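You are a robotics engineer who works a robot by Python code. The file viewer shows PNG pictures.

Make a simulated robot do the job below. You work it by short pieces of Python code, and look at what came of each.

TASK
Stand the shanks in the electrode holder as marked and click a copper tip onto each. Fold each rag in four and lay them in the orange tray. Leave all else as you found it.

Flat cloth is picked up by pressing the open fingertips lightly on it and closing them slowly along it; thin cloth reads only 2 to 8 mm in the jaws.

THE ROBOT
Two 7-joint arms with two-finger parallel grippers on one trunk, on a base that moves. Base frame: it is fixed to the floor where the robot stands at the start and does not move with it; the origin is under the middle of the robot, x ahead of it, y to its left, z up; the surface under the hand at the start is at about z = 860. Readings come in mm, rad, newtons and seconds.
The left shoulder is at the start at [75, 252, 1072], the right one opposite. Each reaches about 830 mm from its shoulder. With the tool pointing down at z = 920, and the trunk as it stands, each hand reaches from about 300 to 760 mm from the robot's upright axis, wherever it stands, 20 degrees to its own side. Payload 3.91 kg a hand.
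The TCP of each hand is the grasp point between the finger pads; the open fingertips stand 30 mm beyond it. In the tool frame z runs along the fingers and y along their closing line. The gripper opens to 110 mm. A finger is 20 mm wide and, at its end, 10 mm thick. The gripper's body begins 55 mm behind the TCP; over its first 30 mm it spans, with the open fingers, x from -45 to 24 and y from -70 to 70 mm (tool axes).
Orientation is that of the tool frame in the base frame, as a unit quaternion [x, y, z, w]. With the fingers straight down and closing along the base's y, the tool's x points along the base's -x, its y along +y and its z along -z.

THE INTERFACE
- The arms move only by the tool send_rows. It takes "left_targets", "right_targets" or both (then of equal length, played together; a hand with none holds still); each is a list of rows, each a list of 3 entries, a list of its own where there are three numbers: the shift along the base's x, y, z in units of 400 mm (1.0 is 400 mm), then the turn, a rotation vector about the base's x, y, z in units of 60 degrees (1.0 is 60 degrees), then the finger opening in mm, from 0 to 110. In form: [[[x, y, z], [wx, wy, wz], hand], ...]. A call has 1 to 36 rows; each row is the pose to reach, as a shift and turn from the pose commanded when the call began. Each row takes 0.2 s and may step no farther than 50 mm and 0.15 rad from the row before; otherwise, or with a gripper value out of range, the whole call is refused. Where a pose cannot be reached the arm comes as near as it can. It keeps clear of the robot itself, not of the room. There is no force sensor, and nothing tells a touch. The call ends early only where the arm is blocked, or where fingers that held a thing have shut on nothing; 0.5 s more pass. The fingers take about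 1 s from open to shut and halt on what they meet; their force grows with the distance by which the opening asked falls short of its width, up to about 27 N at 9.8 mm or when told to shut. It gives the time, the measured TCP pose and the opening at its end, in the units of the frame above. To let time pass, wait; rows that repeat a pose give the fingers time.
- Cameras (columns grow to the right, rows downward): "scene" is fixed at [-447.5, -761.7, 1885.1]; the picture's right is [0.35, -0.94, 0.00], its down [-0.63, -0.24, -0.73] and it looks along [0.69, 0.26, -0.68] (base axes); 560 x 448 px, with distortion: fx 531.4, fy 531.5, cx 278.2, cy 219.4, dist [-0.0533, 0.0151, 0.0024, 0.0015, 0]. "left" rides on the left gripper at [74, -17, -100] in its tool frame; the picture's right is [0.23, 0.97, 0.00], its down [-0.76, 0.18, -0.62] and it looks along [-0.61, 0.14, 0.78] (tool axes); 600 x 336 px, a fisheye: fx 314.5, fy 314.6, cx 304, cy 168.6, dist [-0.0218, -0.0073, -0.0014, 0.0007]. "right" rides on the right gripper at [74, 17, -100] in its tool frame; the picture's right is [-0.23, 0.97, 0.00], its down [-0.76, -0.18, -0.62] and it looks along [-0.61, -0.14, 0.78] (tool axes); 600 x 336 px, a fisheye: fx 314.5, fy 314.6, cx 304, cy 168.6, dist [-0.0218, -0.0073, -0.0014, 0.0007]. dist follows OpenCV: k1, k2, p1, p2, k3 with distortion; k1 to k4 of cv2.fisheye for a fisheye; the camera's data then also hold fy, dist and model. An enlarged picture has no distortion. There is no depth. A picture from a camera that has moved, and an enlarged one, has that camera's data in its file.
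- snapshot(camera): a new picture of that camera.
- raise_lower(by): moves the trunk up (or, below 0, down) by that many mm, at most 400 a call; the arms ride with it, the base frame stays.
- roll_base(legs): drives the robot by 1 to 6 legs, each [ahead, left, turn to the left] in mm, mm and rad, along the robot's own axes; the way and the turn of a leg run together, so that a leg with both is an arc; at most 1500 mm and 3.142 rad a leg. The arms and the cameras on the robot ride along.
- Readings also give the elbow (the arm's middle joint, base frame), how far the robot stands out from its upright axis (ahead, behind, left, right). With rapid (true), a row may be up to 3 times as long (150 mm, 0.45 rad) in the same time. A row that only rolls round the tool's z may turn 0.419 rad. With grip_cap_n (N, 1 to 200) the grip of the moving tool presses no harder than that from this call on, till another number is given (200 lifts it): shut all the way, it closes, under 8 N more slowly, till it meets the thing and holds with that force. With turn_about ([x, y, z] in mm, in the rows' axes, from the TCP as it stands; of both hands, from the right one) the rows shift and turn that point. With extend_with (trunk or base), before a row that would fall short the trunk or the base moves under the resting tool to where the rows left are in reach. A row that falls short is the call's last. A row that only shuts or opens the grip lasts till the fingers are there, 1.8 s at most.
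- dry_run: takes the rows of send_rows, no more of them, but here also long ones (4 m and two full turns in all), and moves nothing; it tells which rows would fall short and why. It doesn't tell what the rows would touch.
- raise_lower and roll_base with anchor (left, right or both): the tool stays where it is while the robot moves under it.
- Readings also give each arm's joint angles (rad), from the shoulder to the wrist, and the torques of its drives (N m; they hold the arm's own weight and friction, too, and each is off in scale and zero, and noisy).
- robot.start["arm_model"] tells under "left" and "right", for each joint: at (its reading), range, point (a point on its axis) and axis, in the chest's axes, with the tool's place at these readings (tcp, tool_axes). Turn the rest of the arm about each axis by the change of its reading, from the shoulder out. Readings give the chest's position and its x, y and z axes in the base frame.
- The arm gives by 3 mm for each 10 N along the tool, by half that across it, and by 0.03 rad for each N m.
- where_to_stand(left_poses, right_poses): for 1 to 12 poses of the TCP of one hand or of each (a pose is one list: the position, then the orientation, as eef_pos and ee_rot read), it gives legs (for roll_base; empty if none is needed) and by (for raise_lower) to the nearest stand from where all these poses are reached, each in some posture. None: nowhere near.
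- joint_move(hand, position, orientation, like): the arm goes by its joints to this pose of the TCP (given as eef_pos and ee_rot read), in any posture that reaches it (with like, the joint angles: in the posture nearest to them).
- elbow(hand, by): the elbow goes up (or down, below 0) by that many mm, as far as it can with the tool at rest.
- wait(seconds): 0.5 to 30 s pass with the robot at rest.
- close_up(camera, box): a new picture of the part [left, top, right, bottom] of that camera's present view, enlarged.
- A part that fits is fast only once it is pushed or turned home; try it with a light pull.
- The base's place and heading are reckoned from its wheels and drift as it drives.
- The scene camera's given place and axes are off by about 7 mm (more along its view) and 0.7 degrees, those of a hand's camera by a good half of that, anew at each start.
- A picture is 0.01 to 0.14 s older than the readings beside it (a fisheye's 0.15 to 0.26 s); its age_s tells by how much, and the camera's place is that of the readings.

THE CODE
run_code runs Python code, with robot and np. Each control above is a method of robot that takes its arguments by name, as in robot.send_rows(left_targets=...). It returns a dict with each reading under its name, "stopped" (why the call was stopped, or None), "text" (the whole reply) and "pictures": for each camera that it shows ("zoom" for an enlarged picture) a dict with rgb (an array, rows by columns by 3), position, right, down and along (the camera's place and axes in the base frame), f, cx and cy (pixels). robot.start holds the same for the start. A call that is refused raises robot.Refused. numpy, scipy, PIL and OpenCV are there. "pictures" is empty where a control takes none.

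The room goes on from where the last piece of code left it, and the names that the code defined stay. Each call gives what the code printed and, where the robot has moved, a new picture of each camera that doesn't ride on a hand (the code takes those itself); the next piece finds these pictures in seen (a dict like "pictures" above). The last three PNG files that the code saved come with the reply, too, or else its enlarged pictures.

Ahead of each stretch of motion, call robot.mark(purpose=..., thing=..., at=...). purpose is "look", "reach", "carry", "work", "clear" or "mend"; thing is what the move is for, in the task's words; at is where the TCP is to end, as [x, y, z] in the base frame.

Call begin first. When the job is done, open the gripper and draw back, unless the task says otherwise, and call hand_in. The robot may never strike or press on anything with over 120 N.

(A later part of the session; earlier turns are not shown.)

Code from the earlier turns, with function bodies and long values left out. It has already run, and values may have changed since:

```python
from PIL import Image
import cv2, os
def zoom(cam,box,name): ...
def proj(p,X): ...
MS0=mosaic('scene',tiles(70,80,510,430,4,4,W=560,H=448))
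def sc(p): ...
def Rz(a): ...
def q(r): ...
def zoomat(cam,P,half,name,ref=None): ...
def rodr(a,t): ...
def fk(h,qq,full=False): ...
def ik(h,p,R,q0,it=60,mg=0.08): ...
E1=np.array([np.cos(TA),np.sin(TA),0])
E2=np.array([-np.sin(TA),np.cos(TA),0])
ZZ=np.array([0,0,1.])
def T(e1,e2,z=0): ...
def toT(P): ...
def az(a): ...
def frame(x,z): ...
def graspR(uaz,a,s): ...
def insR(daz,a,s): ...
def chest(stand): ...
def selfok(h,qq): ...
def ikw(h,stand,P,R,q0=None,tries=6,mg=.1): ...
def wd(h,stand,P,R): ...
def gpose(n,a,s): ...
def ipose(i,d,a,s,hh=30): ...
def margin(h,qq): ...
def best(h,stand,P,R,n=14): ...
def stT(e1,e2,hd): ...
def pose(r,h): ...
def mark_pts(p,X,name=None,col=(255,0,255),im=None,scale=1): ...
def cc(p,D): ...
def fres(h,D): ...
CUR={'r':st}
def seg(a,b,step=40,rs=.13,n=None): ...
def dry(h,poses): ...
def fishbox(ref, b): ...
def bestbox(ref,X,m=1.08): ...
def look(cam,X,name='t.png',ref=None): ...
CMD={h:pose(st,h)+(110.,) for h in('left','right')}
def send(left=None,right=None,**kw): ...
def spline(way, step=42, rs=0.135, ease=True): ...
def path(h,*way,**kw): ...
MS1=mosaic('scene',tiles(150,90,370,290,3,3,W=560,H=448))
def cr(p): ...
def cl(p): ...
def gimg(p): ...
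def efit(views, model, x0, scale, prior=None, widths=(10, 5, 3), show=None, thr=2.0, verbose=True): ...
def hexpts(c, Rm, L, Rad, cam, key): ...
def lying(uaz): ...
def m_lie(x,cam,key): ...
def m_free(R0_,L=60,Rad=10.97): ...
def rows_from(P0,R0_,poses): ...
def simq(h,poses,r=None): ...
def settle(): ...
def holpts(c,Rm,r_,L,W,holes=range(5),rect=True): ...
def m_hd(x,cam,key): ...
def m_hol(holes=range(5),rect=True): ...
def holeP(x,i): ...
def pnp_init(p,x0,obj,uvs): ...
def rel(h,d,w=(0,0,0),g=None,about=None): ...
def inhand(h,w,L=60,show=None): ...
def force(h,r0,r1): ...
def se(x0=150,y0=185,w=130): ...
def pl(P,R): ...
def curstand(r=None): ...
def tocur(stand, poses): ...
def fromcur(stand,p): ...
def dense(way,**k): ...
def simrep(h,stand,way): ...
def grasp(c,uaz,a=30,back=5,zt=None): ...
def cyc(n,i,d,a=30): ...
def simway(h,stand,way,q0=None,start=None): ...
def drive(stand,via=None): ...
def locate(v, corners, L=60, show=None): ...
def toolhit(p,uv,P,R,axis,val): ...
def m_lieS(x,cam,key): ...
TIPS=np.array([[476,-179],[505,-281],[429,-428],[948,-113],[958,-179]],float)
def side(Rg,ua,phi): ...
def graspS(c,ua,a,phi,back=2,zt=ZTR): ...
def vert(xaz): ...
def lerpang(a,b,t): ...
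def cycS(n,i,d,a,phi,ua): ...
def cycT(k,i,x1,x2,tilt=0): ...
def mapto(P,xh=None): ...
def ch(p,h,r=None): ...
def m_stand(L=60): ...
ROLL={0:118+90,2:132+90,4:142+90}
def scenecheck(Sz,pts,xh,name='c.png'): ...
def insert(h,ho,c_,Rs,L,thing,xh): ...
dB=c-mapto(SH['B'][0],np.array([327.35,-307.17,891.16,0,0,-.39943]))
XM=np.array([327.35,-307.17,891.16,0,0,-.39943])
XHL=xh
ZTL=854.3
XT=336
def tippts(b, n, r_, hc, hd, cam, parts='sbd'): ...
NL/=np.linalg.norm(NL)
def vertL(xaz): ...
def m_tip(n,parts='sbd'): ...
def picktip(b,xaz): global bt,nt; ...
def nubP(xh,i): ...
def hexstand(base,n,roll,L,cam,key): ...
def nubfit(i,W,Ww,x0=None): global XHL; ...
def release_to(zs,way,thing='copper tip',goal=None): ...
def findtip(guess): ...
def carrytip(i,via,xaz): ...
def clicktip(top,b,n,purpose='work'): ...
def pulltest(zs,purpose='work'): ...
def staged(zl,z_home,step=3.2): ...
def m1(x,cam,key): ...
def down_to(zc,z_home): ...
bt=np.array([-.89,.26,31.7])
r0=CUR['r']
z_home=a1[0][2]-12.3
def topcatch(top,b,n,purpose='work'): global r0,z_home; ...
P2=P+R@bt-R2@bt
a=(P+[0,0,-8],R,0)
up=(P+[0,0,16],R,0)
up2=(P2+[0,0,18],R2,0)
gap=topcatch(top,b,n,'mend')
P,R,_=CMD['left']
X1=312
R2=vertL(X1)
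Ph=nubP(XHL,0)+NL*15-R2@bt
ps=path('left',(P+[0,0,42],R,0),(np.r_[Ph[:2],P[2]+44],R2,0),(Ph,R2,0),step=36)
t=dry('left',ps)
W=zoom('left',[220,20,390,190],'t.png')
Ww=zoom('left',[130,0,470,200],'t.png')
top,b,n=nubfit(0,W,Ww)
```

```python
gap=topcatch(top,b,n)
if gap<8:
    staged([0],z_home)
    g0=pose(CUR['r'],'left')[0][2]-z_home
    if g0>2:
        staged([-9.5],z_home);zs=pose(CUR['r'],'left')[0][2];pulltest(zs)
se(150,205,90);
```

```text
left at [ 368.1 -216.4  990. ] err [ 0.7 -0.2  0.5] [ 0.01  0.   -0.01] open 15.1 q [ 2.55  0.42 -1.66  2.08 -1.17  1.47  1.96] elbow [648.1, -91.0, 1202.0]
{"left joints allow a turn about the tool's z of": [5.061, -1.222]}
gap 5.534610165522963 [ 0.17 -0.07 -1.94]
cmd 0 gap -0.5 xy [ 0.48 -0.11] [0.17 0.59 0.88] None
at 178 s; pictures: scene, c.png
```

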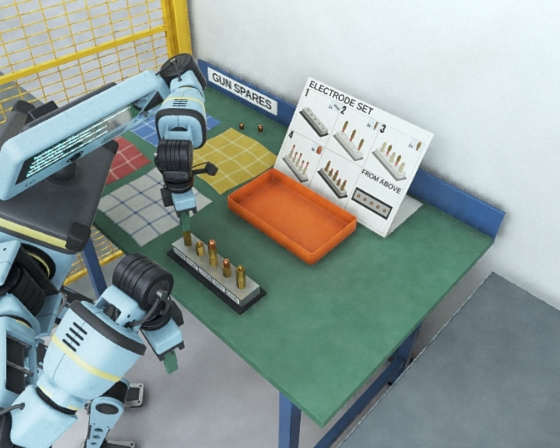

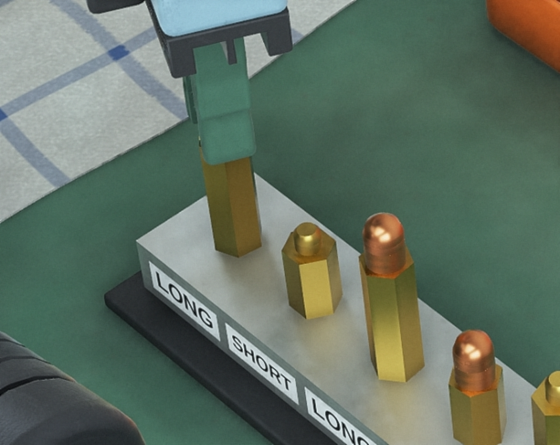

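```python
P,R,_=CMD['left'];X1=330;R2=vertL(X1);XHL[2]=891.5
Ph=nubP(XHL,1)+NL*15-R2@bt
ps=path('left',(P+[0,0,27],R,0),(np.r_[Ph[:2],P[2]+27],R2,0),(Ph,R2,0),step=22);t=dry('left',ps);print(len(ps),t,[np.round(toT(p[0]),0) for p in ps]);assert t.startswith('every')
robot.mark(purpose='mend',thing='copper tip',at=Ph.tolist())
send(left=ps);settle()
W=zoom('left',[220,20,390,190],'t.png');Ww=zoom('left',[130,0,470,200],'t.png');os.remove('t.png')
top,b,n=nubfit(1,W,Ww)
```

```text
6 every row is in reach [array([422., -60., 994.]), array([ 422.,  -68., 1010.]), array([ 422.,  -86., 1011.]), array([ 422., -104., 1008.]), array([ 422., -109.,  991.]), array([ 422., -109.,  982.])]
left at [ 348.5 -261.6  981.3] err [ 0.2 -0.2 -0.5] [-0. -0. -0.] open 15.1 q [ 2.55  0.3  -1.72  1.91 -1.18  1.44  2.2 ] elbow [617.0, -115.9, 1204.0]
{"left joints allow a turn about the tool's z of": [5.236, -1.047]}
fit n 770 med 0.45
holder [ 328.43 -306.35  890.12] [  18.58    0.7  -403.54]
fit n 98 med 0.25
base [ 348.28 -260.27  891.03  255.64   -0.      0.  ] nub top [ 348.08 -260.92  933.02] nominal [ 347.93 -261.14  933.01]
fit n 76 med 0.33
tip in tool [-0.03  0.18 32.66] bottom [ 348.45 -261.38  948.84] axis [ -8.57 -11.34 999.9 ]
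at 180 s; pictures: scene, b.png, a.png
```

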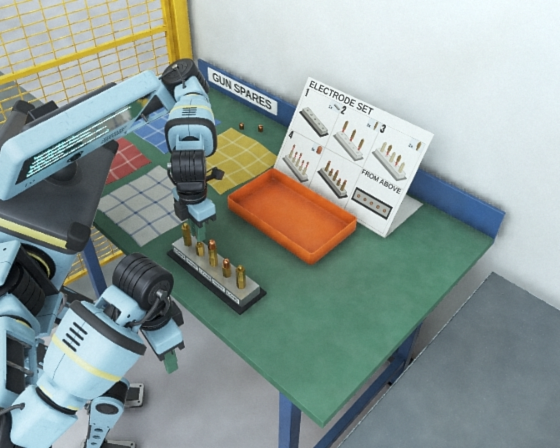

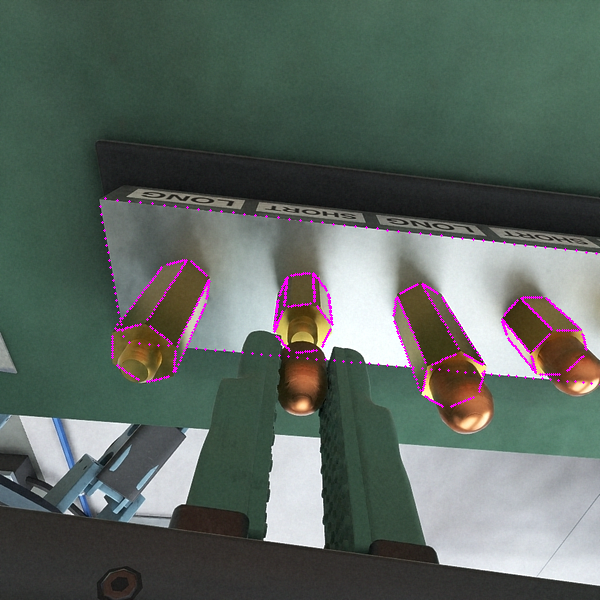

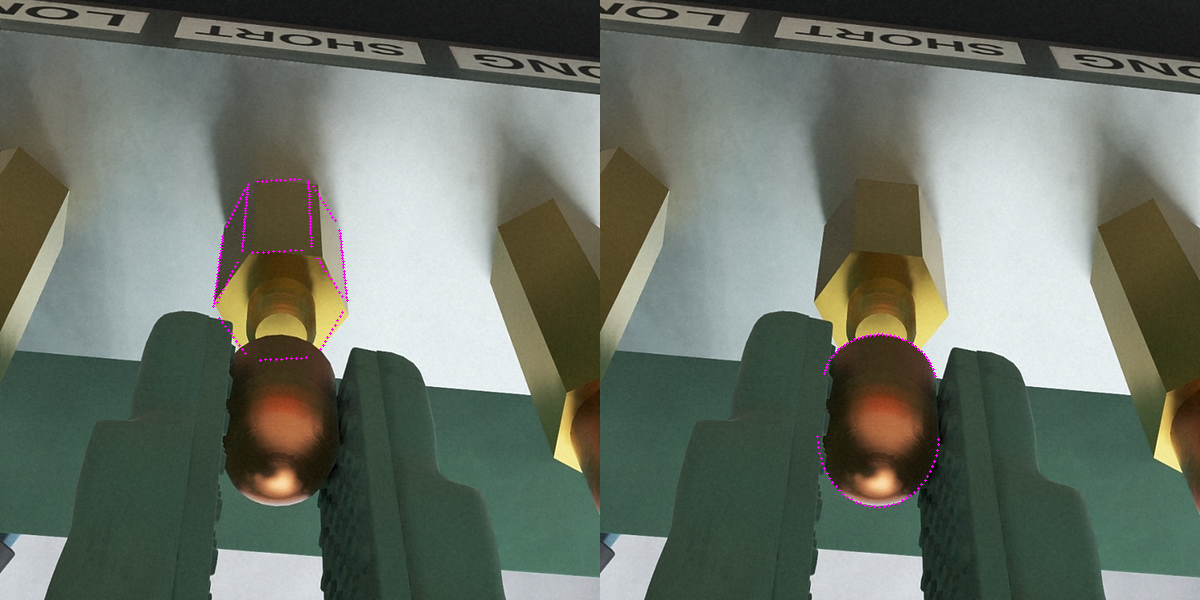

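```python
ROLL[1]=246;top,b,n=nubfit(1,W,Ww)
assert np.linalg.norm((top-b)[:2])<2.5
gap=topcatch(top,b,n)
if gap<8:
    staged([0],z_home)
    g0=pose(CUR['r'],'left')[0][2]-z_home
    if g0>2:
        staged([-9.5],z_home);zs=pose(CUR['r'],'left')[0][2];pulltest(zs)
se(150,205,90);
```

```text
fit n 818 med 0.35
holder [ 328.44 -306.36  890.15] [  18.24    0.08 -403.54]
fit n 172 med 0.08
base [ 348.36 -260.61  892.    246.57   -0.      0.  ] nub top [ 348.17 -261.17  934.  ] nominal [ 347.92 -261.13  933.03]
fit n 76 med 0.33
tip in tool [-0.03  0.18 32.66] bottom [ 348.45 -261.38  948.84] axis [ -8.57 -11.34 999.9 ]
left at [ 348.  -261.   962.9] err [-0.   0.2  1.3] [-0. -0. -0.] open 15.1 q [ 2.53  0.29 -1.75  1.92 -1.21  1.4   2.21] elbow [617.0, -118.1, 1197.8]
{"left joints allow a turn about the tool's z of": [5.236, -1.047]}
gap 6.284190222303209 [ 0.38  1.4  -3.09]
cmd 0 gap 3.9 xy [-0.52  0.21] [ 0.6   0.65 -9.69] None
cmd -9.5 gap -1.6 xy [-0.22  0.31] [ -0.4    0.33 -16.98] None
left at [ 348.4 -261.4  958.6] err [ 0.4 -0.2 -0.4] [ 0.  0. -0.] open 15.1 q [ 2.52  0.3  -1.75  1.92 -1.22  1.39  2.21] elbow [618.1, -119.0, 1194.0]
{"left joints allow a turn about the tool's z of": [5.236, -1.047]}
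pull [-0.52  0.44  1.89] 3.7000000000000455
at 184 s; pictures: scene, b.png, a.png, c.png
```

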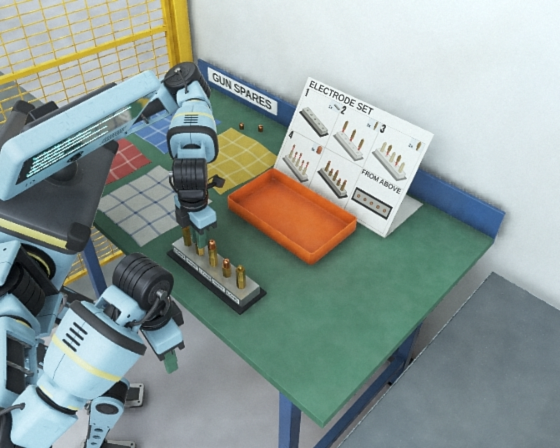

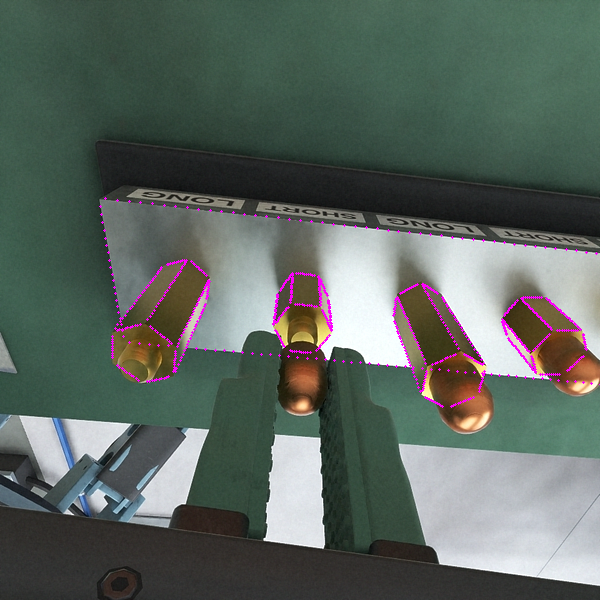

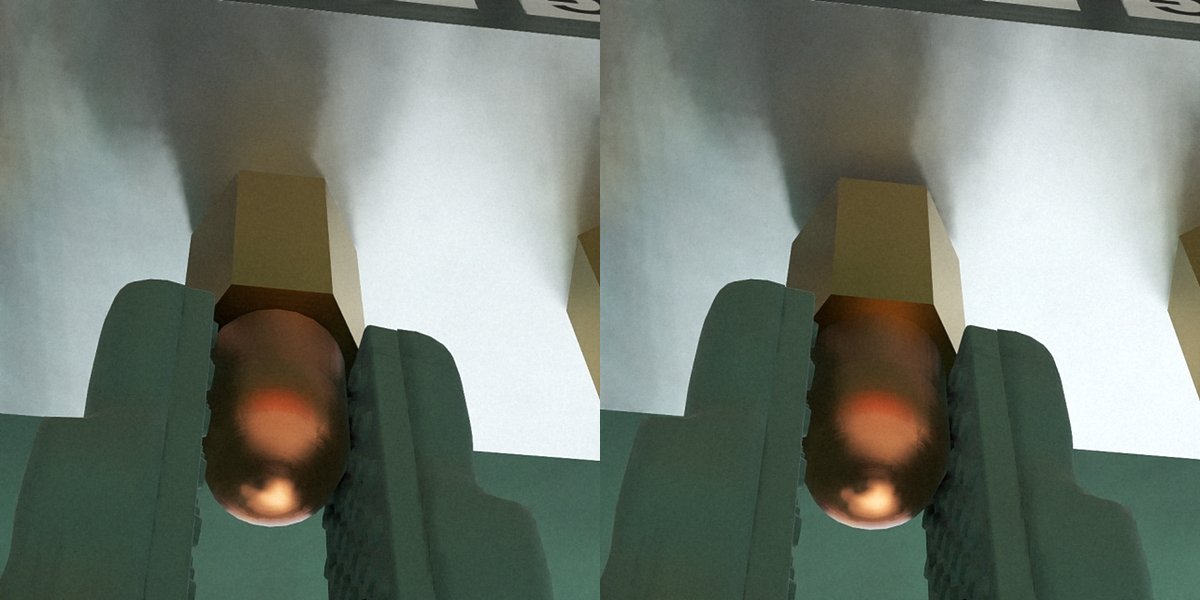

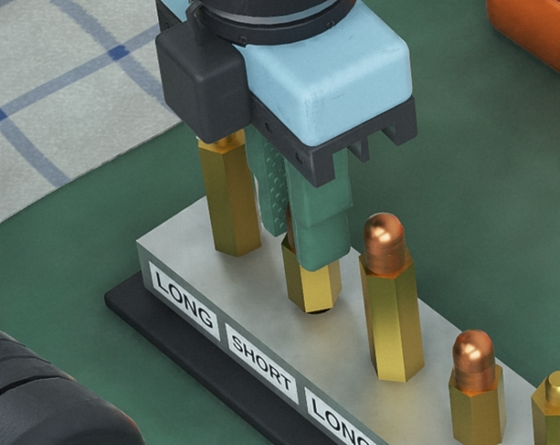

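```python
tp=mapto(TIPS[4],XM)+dB;tp[2]=ZTL;Ppre=tp+NL*69;P=CMD['left'][0];X2=255;print(toT(tp))
way=[(P+E1*40+[0,0,62],vertL(X1),34),(T(650,60,1020),vertL(300),36),(T(850,190,1000),vertL(268),38),(Ppre+[0,0,30]-E1*10,vertL(X2),38),(Ppre,vertL(X2),38)]
ps=spline([(P,vertL(X1),30),(P+[0,0,30],vertL(X1),32)]+way);o=simq('left',ps+[(tp+NL*32.5,vertL(X2),30)]);print(o[::-4]);print([toT(p[0]+p[1]@[85,-17,-100]).round(0) for p in ps[::2]])
release_to(zs,way,goal=('copper tip',tp+NL*32.5))
x=findtip(tp);zoom('scene',[195,50,305,150],'c.png');
```

```text
[951.51 200.18 854.3 ]
[[   2.24    1.04   -1.78    0.87   -1.47    1.53   -0.84    0.05  763.44   61.65 1087.54]
 [   2.48    1.21   -1.74    1.32   -1.5     1.77   -0.39    0.06  768.59  122.61 1117.15]
 [   2.55    1.2    -1.7     1.81   -1.36    1.8     0.52    0.02  766.68  122.15 1129.3 ]
 [   2.58    0.91   -1.69    2.     -1.21    1.68    1.35    0.02  742.01   36.34 1168.95]
 [   2.59    0.45   -1.69    1.88   -1.13    1.54    1.98    0.02  655.12  -78.32 1209.97]]
[array([ 510., -105., 1079.]), array([ 570.,  -91., 1121.]), array([ 630.,  -51., 1120.]), array([ 687.,  -10., 1120.]), array([ 744.,   28., 1117.]), array([ 803.,   59., 1110.]), array([ 860.,   92., 1103.]), array([ 917.,  115., 1085.]), array([ 972.,  116., 1041.])]
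18 every row is in reach
left at [ 348.2 -261.3  954.7] err [ 0.2 -0.1  0. ] [-0.  0. -0.] open 29.9 q [ 2.52  0.3  -1.76  1.93 -1.22  1.39  2.22] elbow [617.1, -120.1, 1193.1]
{"left joints allow a turn about the tool's z of": [5.236, -1.047]}
left at [ 956.7 -177.4  923.3] err [0.7 0.2 0. ] [ 0.  0. -0.] open 36.0 q [ 2.3   1.03 -1.75  0.85 -1.49  1.61 -0.85] elbow [762.0, 60.1, 1100.9]
{"left joints allow a turn about the tool's z of": [2.094, -3.84]}
fit n 107 med 0.3
tip [ 959.96 -173.16  854.41] guess [ 956.16 -176.68  854.3 ]
at 189 s; pictures: scene, t.png, a.png, c.png
```

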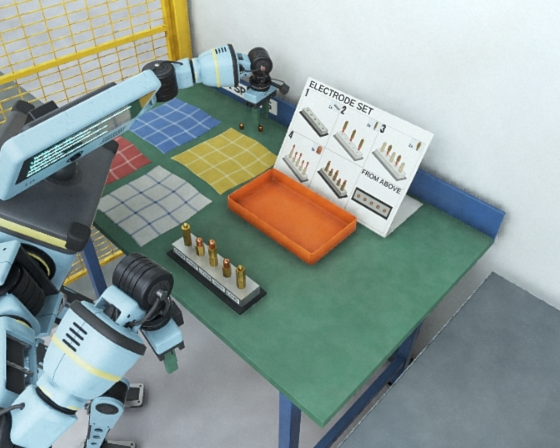

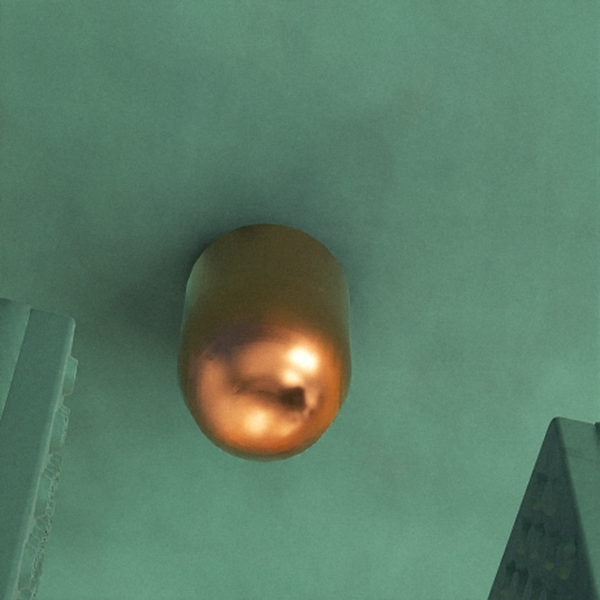

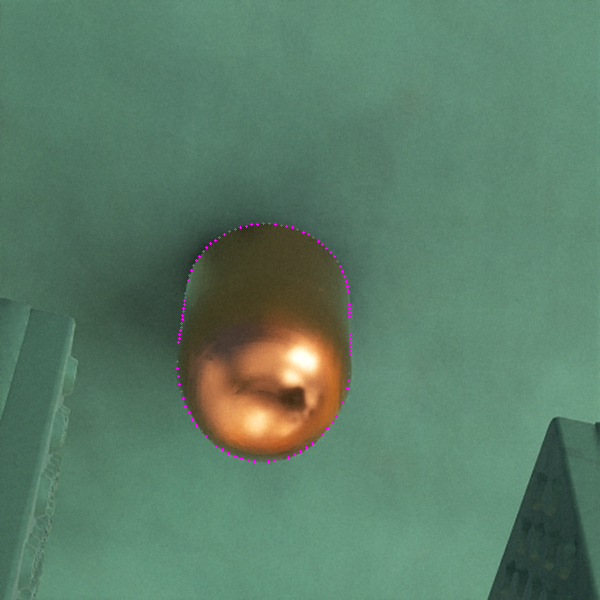

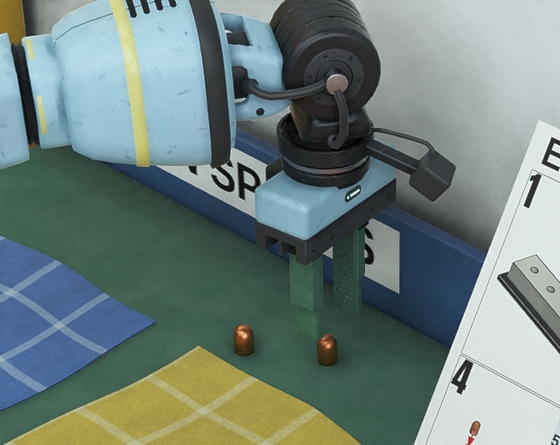

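```python
Pg,Rg=picktip(x,X2);XHL[2]=891.3
top,b,n=carrytip(0,[(T(840,175,1005),vertL(260),0),(T(560,10,1028),vertL(280),0)],288)
```

```text
left at [ 960.4 -173.7  886.6] err [ 0.5 -0.1 -0.3] [ 0. -0.  0.] open 15.1 q [ 2.22  1.05 -1.75  0.86 -1.48  1.54 -0.85] elbow [764.0, 62.0, 1086.1]
{"left joints allow a turn about the tool's z of": [2.094, -3.84]}
tip in tool [ 0.05  0.59 32.2 ]
17 every row is in reach
left at [ 367.9 -216.1 1010.3] err [0.3 0.  0. ] [ 0.   -0.   -0.01] open 15.1 q [ 2.61  0.41 -1.65  2.06 -1.12  1.48  1.52] elbow [644.0, -84.9, 1216.9]
{"left joints allow a turn about the tool's z of": [4.712, -1.571]}
fit n 600 med 0.27
holder [ 329.91 -306.06  889.94] [  11.72   -2.56 -398.66]
fit n 179 med 0.1
base [ 368.9  -214.37  892.08  207.87   -0.     -0.  ] nub top [ 368.38 -215.17  962.08] nominal [ 368.39 -214.67  961.12]
fit n 79 med 0.43
tip in tool [ 0.4  0.2 32.2] bottom [ 368.19 -216.    978.2 ] axis [ -3.17 -11.68 999.93]
at 195 s; pictures: scene, b.png, a.png
```

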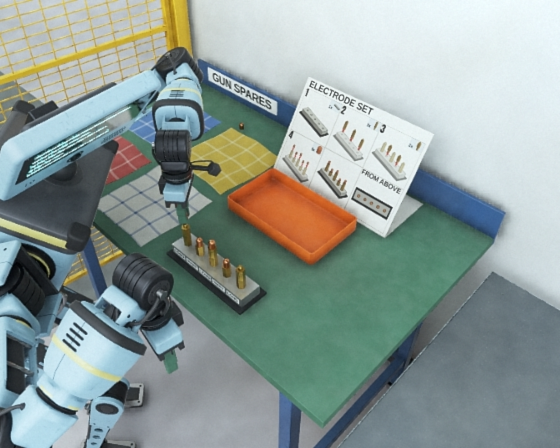

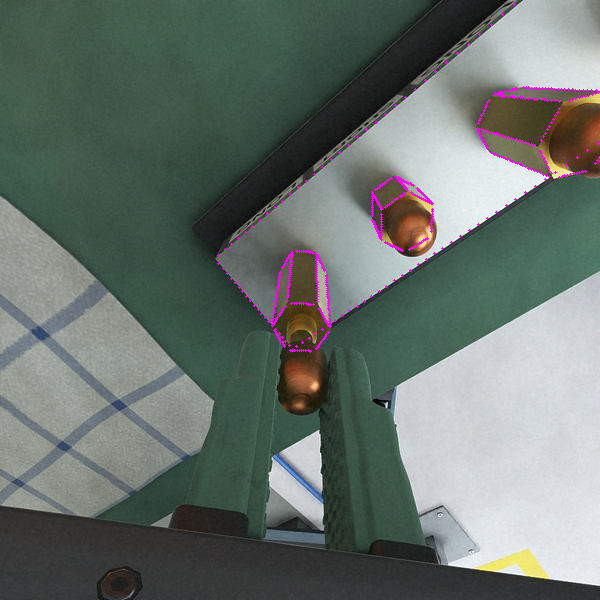

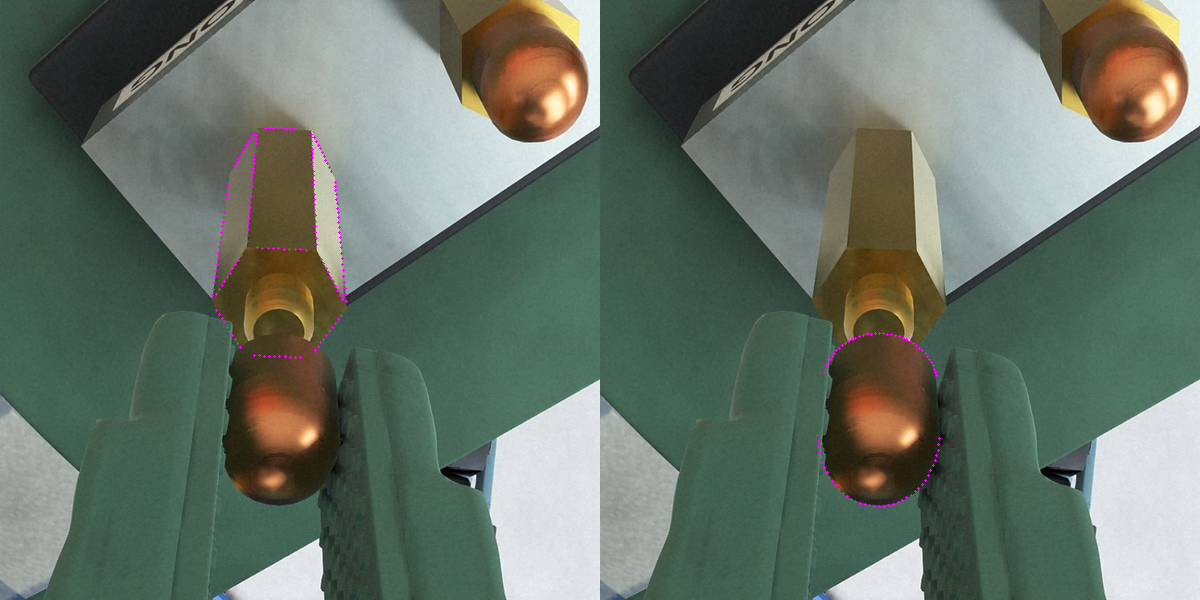

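```python
def clickfull(top,b,n):
    gap=topcatch(top,b,n)
    if gap>=8: print('on the rim');return None
    staged([0],z_home)
    if pose(CUR['r'],'left')[0][2]-z_home<2: print('no catch');return None
    staged([-9.5],z_home);zs=pose(CUR['r'],'left')[0][2];pulltest(zs);return zs
zs=clickfull(top,b,n);se(150,205,90);
```

```text
left at [ 367.6 -215.2  990. ] err [-0.2  0.1  1.2] [ 0.   -0.   -0.01] open 15.1 q [ 2.57  0.41 -1.68  2.08 -1.16  1.45  1.54] elbow [646.1, -89.1, 1208.0]
{"left joints allow a turn about the tool's z of": [4.712, -1.571]}
gap 6.16110715755201 [-0.75 -0.84 -3.5 ]
cmd 0 gap 4.6 xy [-0.12  0.21] [ -0.61   0.39 -10.71] None
cmd -9.5 gap -0.9 xy [-0.42  0.61] [ -2.41  -0.05 -21.83] None
left at [ 368.  -214.9  986.4] err [ 0.2  0.4 -0.5] [ 0. -0.  0.] open 15.1 q [ 2.56  0.42 -1.68  2.09 -1.17  1.45  1.55] elbow [647.0, -90.0, 1204.9]
{"left joints allow a turn about the tool's z of": [4.712, -1.571]}
pull [-0.5   0.37  2.03] 3.800000000000068
at 200 s; pictures: scene, a.png, c.png
```

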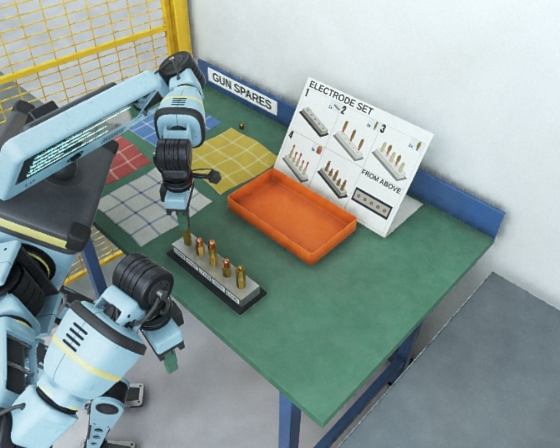

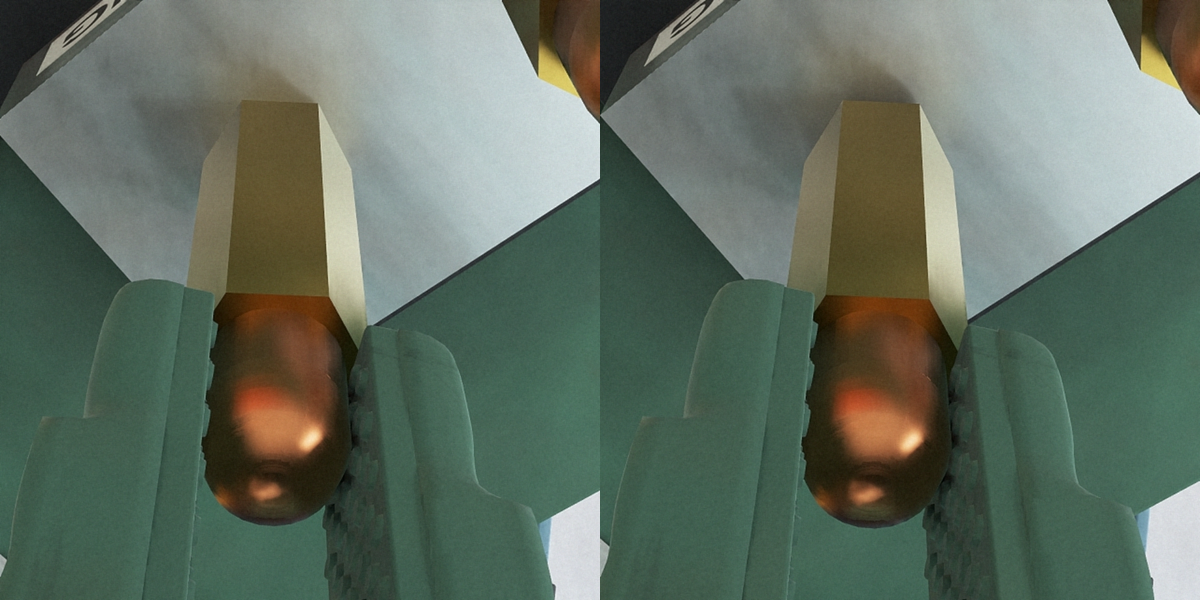

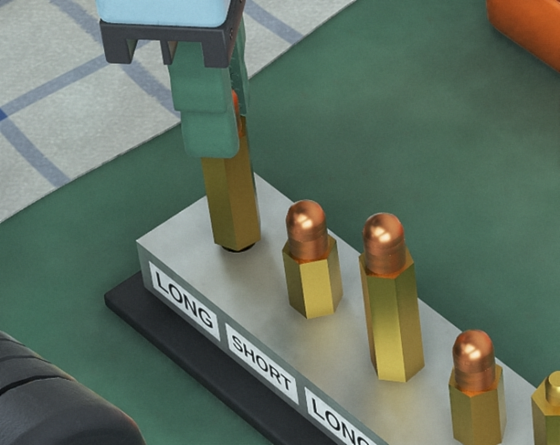

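```python
tp=mapto(TIPS[3],XM)+dB+[3.8,3.5,0];tp[2]=ZTL;Ppre=tp+NL*69;P=CMD['left'][0];X2=255;print(toT(tp))
way=[(P+E1*50+E2*30+[0,0,45],vertL(286),34),(T(820,225,1000),vertL(264),38),(Ppre+[0,0,30]-E1*10,vertL(X2),38),(Ppre,vertL(X2),38)]
release_to(zs,way,goal=('copper tip',tp+NL*32.5))
x=findtip(tp)
```

```text
[919.12 261.97 854.3 ]
17 every row is in reach
left at [ 368.2 -214.8  982.9] err [0.4 0.5 0.3] [-0. -0. -0.] open 30.2 q [ 2.56  0.42 -1.68  2.09 -1.18  1.44  1.55] elbow [647.0, -91.2, 1203.2]
{"left joints allow a turn about the tool's z of": [4.538, -1.571]}
left at [ 950.7 -108.   923.3] err [1.1 0.1 0. ] [-0.  0.  0.] open 39.2 q [ 2.35  1.28 -1.76  1.15 -1.53  1.64 -0.78] elbow [771.1, 140.0, 1095.2]
{"left joints allow a turn about the tool's z of": [2.094, -3.665]}
fit n 108 med 0.36
tip [ 949.22 -108.    854.98] guess [ 949.69 -107.22  854.3 ]
at 205 s; pictures: scene, l.png, t.png, a.png
```

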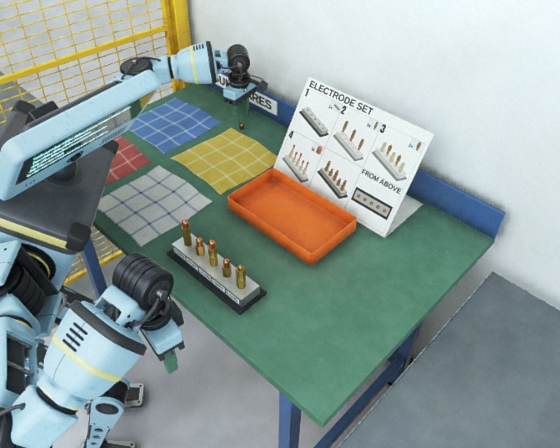

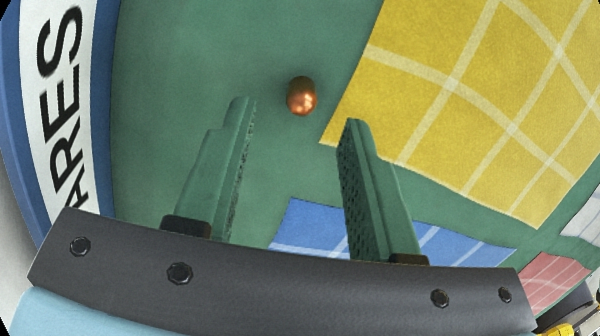

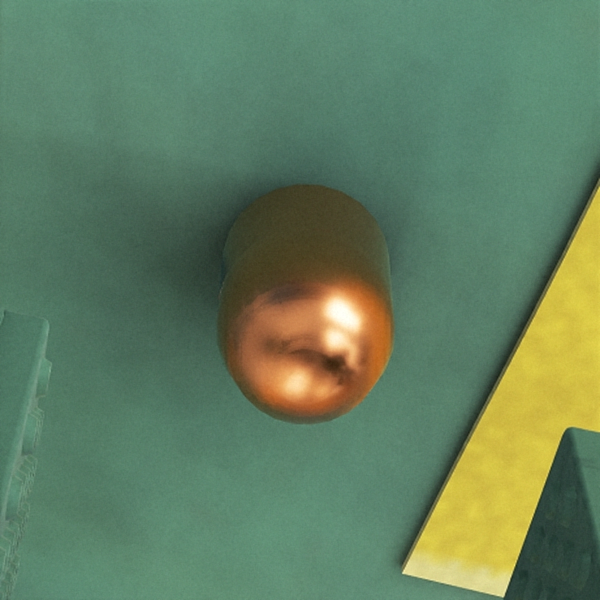

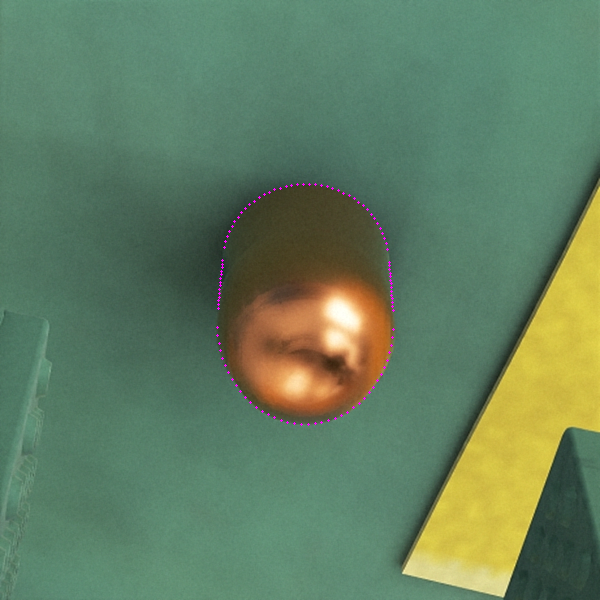

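```python
Rg=vertL(X2);Pg=x+NL*33.5
robot.mark(purpose='reach',thing='copper tip',at=Pg.tolist())
r=send(left=path('left',(Pg+[0,0,22],Rg,28),(Pg,Rg,25),step=14)+[(Pg,Rg,0)])
P,R=pose(r,'left');bt=R.T@(x-P);nt=R.T@NL;print(bt);bt[1]=.3;XHL=np.array([328.8,-306.2,891.8,.012,-.003,-.407])
top,b,n=carrytip(4,[(T(810,200,1005),vertL(260),0),(T(520,-150,1028),vertL(280),0)],290)
```

```text
left at [ 949.9 -107.6  888.4] err [ 0.8  0.8 -0.1] [-0.  0.  0.] open 14.8 q [ 2.28  1.29 -1.77  1.17 -1.52  1.55 -0.78] elbow [772.0, 142.0, 1085.0]
{"left joints allow a turn about the tool's z of": [2.094, -3.665]}
[ 0.94  0.51 33.42]
20 every row is in reach
left at [ 289.1 -398.  1008.7] err [ 0.4  0.4 -0.3] [-0.    0.   -0.01] open 14.8 q [ 2.47 -0.1  -1.67  1.15 -1.19  1.6   1.19] elbow [498.9, -174.9, 1182.0]
{"left joints allow a turn about the tool's z of": [4.189, -1.92]}
fit n 890 med 0.38
holder [ 328.93 -306.45  892.12] [   8.23   -3.86 -404.77]
fit n 144 med 0.18
base [ 289.32 -398.08  891.25  232.52   -0.     -0.  ] nub top [ 288.85 -398.8   961.25] nominal [ 289.18 -398.87  961.24]
fit n 72 med 0.28
tip in tool [ 0.75  0.13 33.42] bottom [ 289.16 -398.56  975.47] axis [ -0.29 -13.4  999.91]
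at 211 s; pictures: scene, b.png, a.png
```

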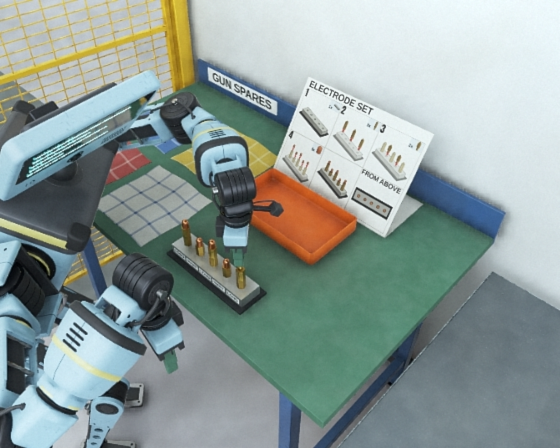

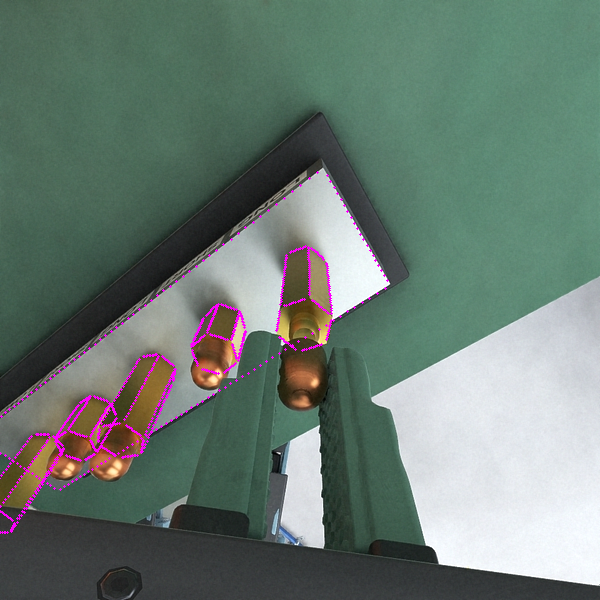

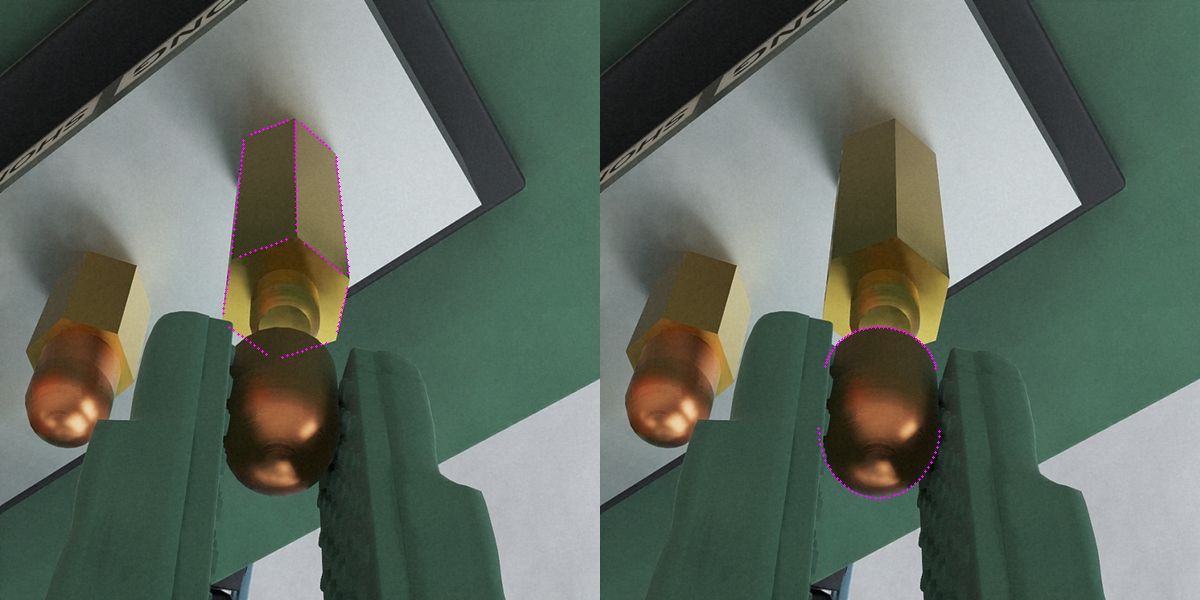

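```python
zs=clickfull(top,b,n);se(170,215,105);
```

```text
left at [ 288.6 -398.   991.1] err [0.2 0.7 1.6] [-0.   -0.   -0.01] open 14.8 q [ 2.45 -0.09 -1.69  1.18 -1.21  1.57  1.2 ] elbow [502.0, -176.9, 1172.9]
{"left joints allow a turn about the tool's z of": [4.189, -1.92]}
gap 6.631170519300554 [ 0.76  0.4  -4.32]
cmd 0 gap 5.4 xy [0.51 0.7 ] [  0.31  -0.14 -11.59] None
cmd -9.5 gap -0.8 xy [0.21 0.7 ] [ -0.13   0.02 -18.63] None
left at [ 288.6 -398.5  986.6] err [ 0.2  0.2 -1.1] [-0.   -0.   -0.01] open 14.8 q [ 2.44 -0.09 -1.69  1.18 -1.22  1.57  1.2 ] elbow [502.1, -178.0, 1171.0]
{"left joints allow a turn about the tool's z of": [4.189, -1.92]}
pull [-0.58  0.39  2.54] 3.199999999999932
at 215 s; pictures: scene, a.png, c.png
```

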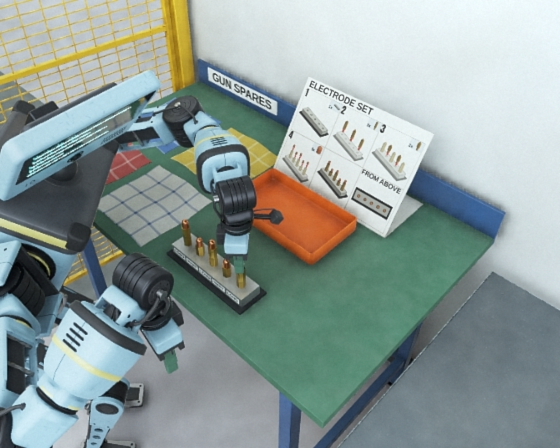

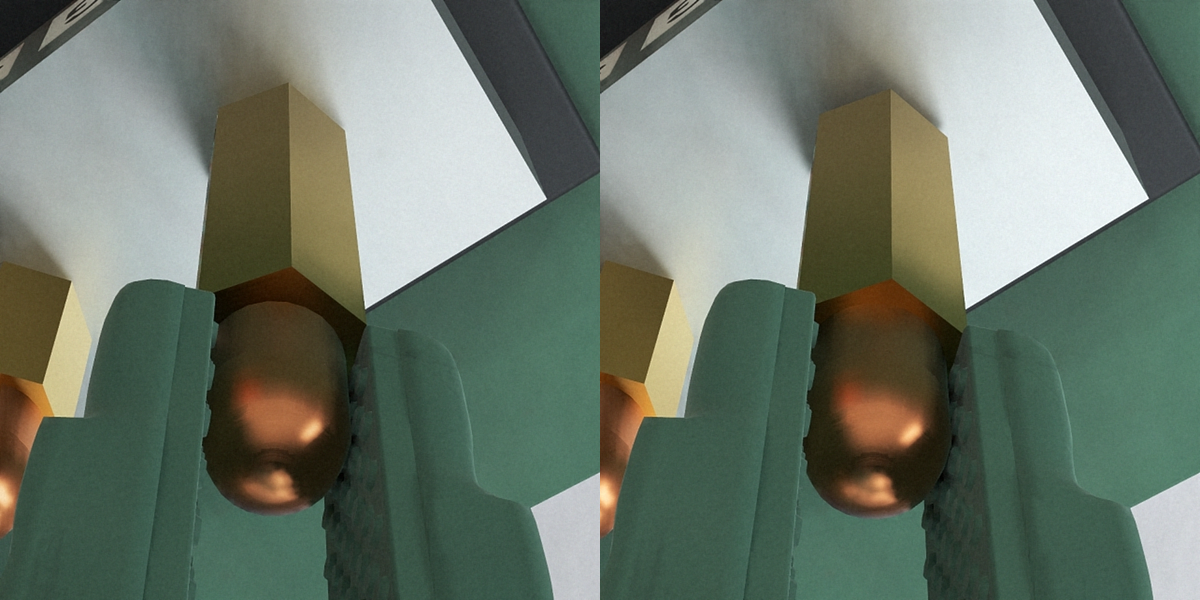

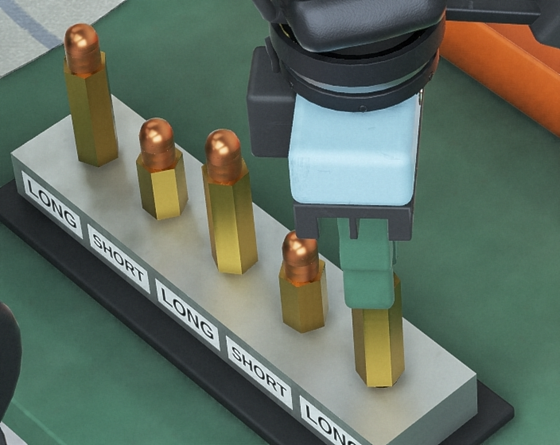

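```python
def orthoT(ps,e10,e11,e20,e21,z=859,s=2.,name=None,grid=50,masks=None):
    xs=np.arange(e11,e10,-1/s); ys=np.arange(e21,e20,-1/s)
    X=xs[:,None,None]*E1+ys[None,:,None]*E2+ZZ*z
    im=np.zeros(X.shape[:2]+(3,),np.uint8); best=np.zeros(X.shape[:2])
    for p in ps:
        uv=proj(p,X).astype(np.float32); h,w=p['rgb'].shape[:2]
        d=np.minimum(np.minimum(uv[...,0],w-1-uv[...,0]),np.minimum(uv[...,1],h-1-uv[...,1]))
        d=np.where(d>0,d*(0.001 if 'model' in p else 1)*p['f'],0)
        t=cv2.remap(p['rgb'],uv[...,0],uv[...,1],cv2.INTER_CUBIC);m=d>best; im[m]=t[m]; best[m]=d[m]
    if grid:
        ov=im.copy();gx=np.arange(np.ceil(e10/grid)*grid,e11,grid);gy=np.arange(np.ceil(e20/grid)*grid,e21,grid)
        for x in gx: v=int(round((e11-x)*s)); cv2.line(ov,(0,v),(im.shape[1],v),(255,255,255),1)
        for y in gy: u=int(round((e21-y)*s)); cv2.line(ov,(u,0),(u,im.shape[0]),(255,255,255),1)
        im=cv2.addWeighted(im,.78,ov,.22,0)
        for x in gx: cv2.putText(im,str(int(x)),(0,int(round((e11-x)*s))),0,.4,(255,0,255),1)
        for y in gy: cv2.putText(im,str(int(y)),(int(round((e21-y)*s))-12,10),0,.4,(255,0,255),1)
    if name: Image.fromarray(im).save(name)
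    return im
orthoT([sc(p) for p in MS1+MS0],280,1060,-420,660,s=1.2,name='o.png')
def vT(rel,n=ZZ): return frame(az(rel-22.35),-n)
stand=stT(40,172,0)
for xl in(450,270):
    wl=[(T(520,250,1040),vT(360),44),(T(472,278,930),vT(xl),44),(T(472,278,888),vT(xl),44),(T(450,278,1035),vT(xl),0),(T(610,278,895),vT(xl),0)]
    print(simway('left',stand,wl))
wr=[(T(472,66,1030),vT(270),44),(T(472,66,888),vT(270),44),(T(450,66,1035),vT(270),0),(T(610,66,895),vT(270),0)]
print(simway('right',stand,wr))
```

```text
[[   2.56    0.42   -1.66    1.7    -1.16    1.62    1.27    0.01  402.35  534.08 1203.58 1178.02  122.38    0.39]
 [   2.62    0.51   -1.98    2.03   -1.24    1.26    2.95    0.34  388.64  562.46 1205.97 1199.37  133.52    0.05]
 [   2.66    0.44   -2.16    2.05   -1.25    1.07    2.95    0.16  392.58  541.85 1217.1  1211.14  164.8     0.05]
 [   2.9     0.51   -1.97    2.     -0.94    1.34    2.85    0.01  340.66  561.9  1276.96 1231.15   84.37    0.07]
 [   2.51    0.32   -2.12    1.47   -1.14    1.22    2.54    0.02  421.98  504.17 1178.56 1178.56  106.84    0.45]]
[[   2.56    0.42   -1.66    1.7    -1.16    1.62    1.27    0.01  402.35  534.08 1203.58 1178.02  122.38    0.39]
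 [   2.31    0.57   -1.63    2.03   -1.41    1.54   -0.12    0.25  406.59  579.52 1124.98 1124.98  133.28    0.47]
 [   2.24    0.57   -1.69    2.05   -1.5     1.48   -0.11    0.    409.86  579.18 1103.54 1103.54  164.72    0.47]
 [   2.48    0.57   -1.49    2.     -1.18    1.68   -0.1     0.01  392.51  577.63 1178.7  1118.87   84.35    0.32]
 [   2.21    0.41   -1.67    1.47   -1.48    1.52   -0.52    0.01  431.61  529.47 1097.8  1097.8   106.83    0.49]]
[[   2.35    0.54   -1.37    1.94    1.87   -1.79   -0.12    0.04  406.96 -226.25 1144.98 1119.99  104.34    0.22]
 [   2.12    0.58   -1.55    2.05    1.58   -1.59   -0.1     0.01  410.77 -236.46 1071.23 1071.23  114.67    0.41]
 [   2.36    0.55   -1.35    2.      1.91   -1.79   -0.06    0.01  404.14 -229.67 1149.18 1086.57   84.43    0.22]
 [   2.12    0.41   -1.53    1.47    1.57   -1.61   -0.52    0.01  432.36 -186.17 1073.59 1073.59  106.88    0.4 ]]
at 215 s; pictures: o.png
```

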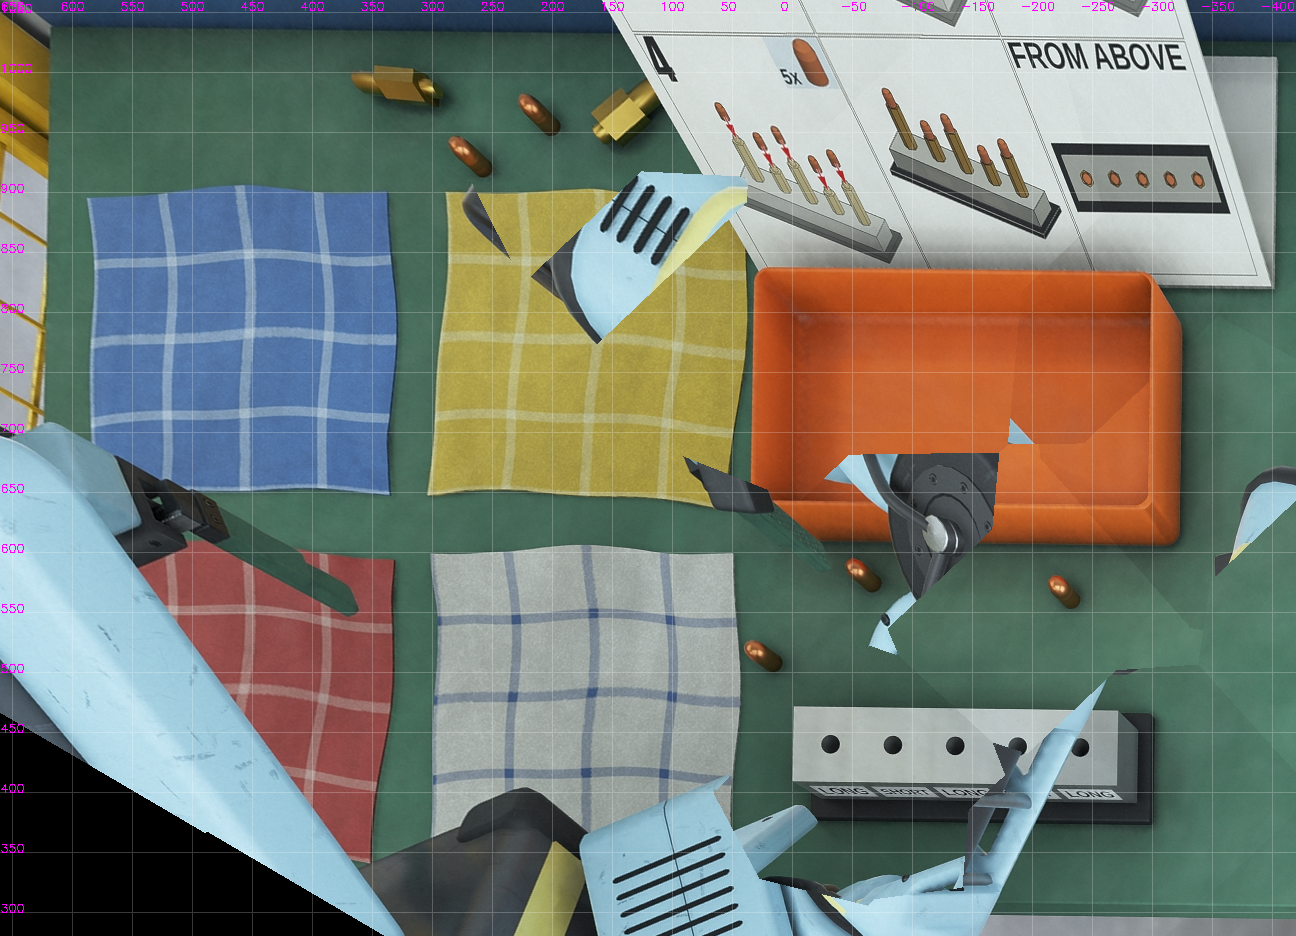

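```python
P,R,_=CMD['left'];a5=(np.r_[P[:2],zs-.3],R,0);a6=(a5[0],R,30)
s0=curstand();park=(np.array([s0[0],s0[1],0])+Rz(s0[2]).apply([480,90,1040]),vert(s0[2]+320),44)
ps=spline([a6,(a5[0]+[0,0,40],R,34),park]);t=dry('left',[a5,a6]+ps);print(len(ps),t,toT(park[0]));assert t.startswith('every')
robot.mark(purpose='clear',thing='copper tip',at=park[0].tolist())
send(left=[a5,a6]+ps);se(155,200,130)
robot.mark(purpose='reach',thing='white rag',at=T(472,278,888).tolist())
r=drive(stT(30,172,0));settle()
Lw=zoom('left',[0,0,600,200],'a.png');Rw=zoom('right',[0,0,600,200],'b.png')
```

```text
7 every row is in reach [ 524.65 -106.88 1040.  ]
left at [ 445.1 -298.6 1040. ] err [ 0.5 -0.2  0. ] [0. 0. 0.] open 42.8 q [ 2.5   0.47 -1.57  1.73 -1.21  1.68  0.58] elbow [663.1, -85.0, 1186.1]
{"left joints allow a turn about the tool's z of": [3.665, -2.618]}
legs [[-88.11 -33.3    0.79]] stopped None now [ 93.7 147.9 -23.6] wanted [ 93.2 147.7 -22.4] {} [570.0, 310.0, 440.0, 640.0] [146.8, 122.8, 1083.7]
at 221 s; pictures: scene, c.png, a.png, b.png
```

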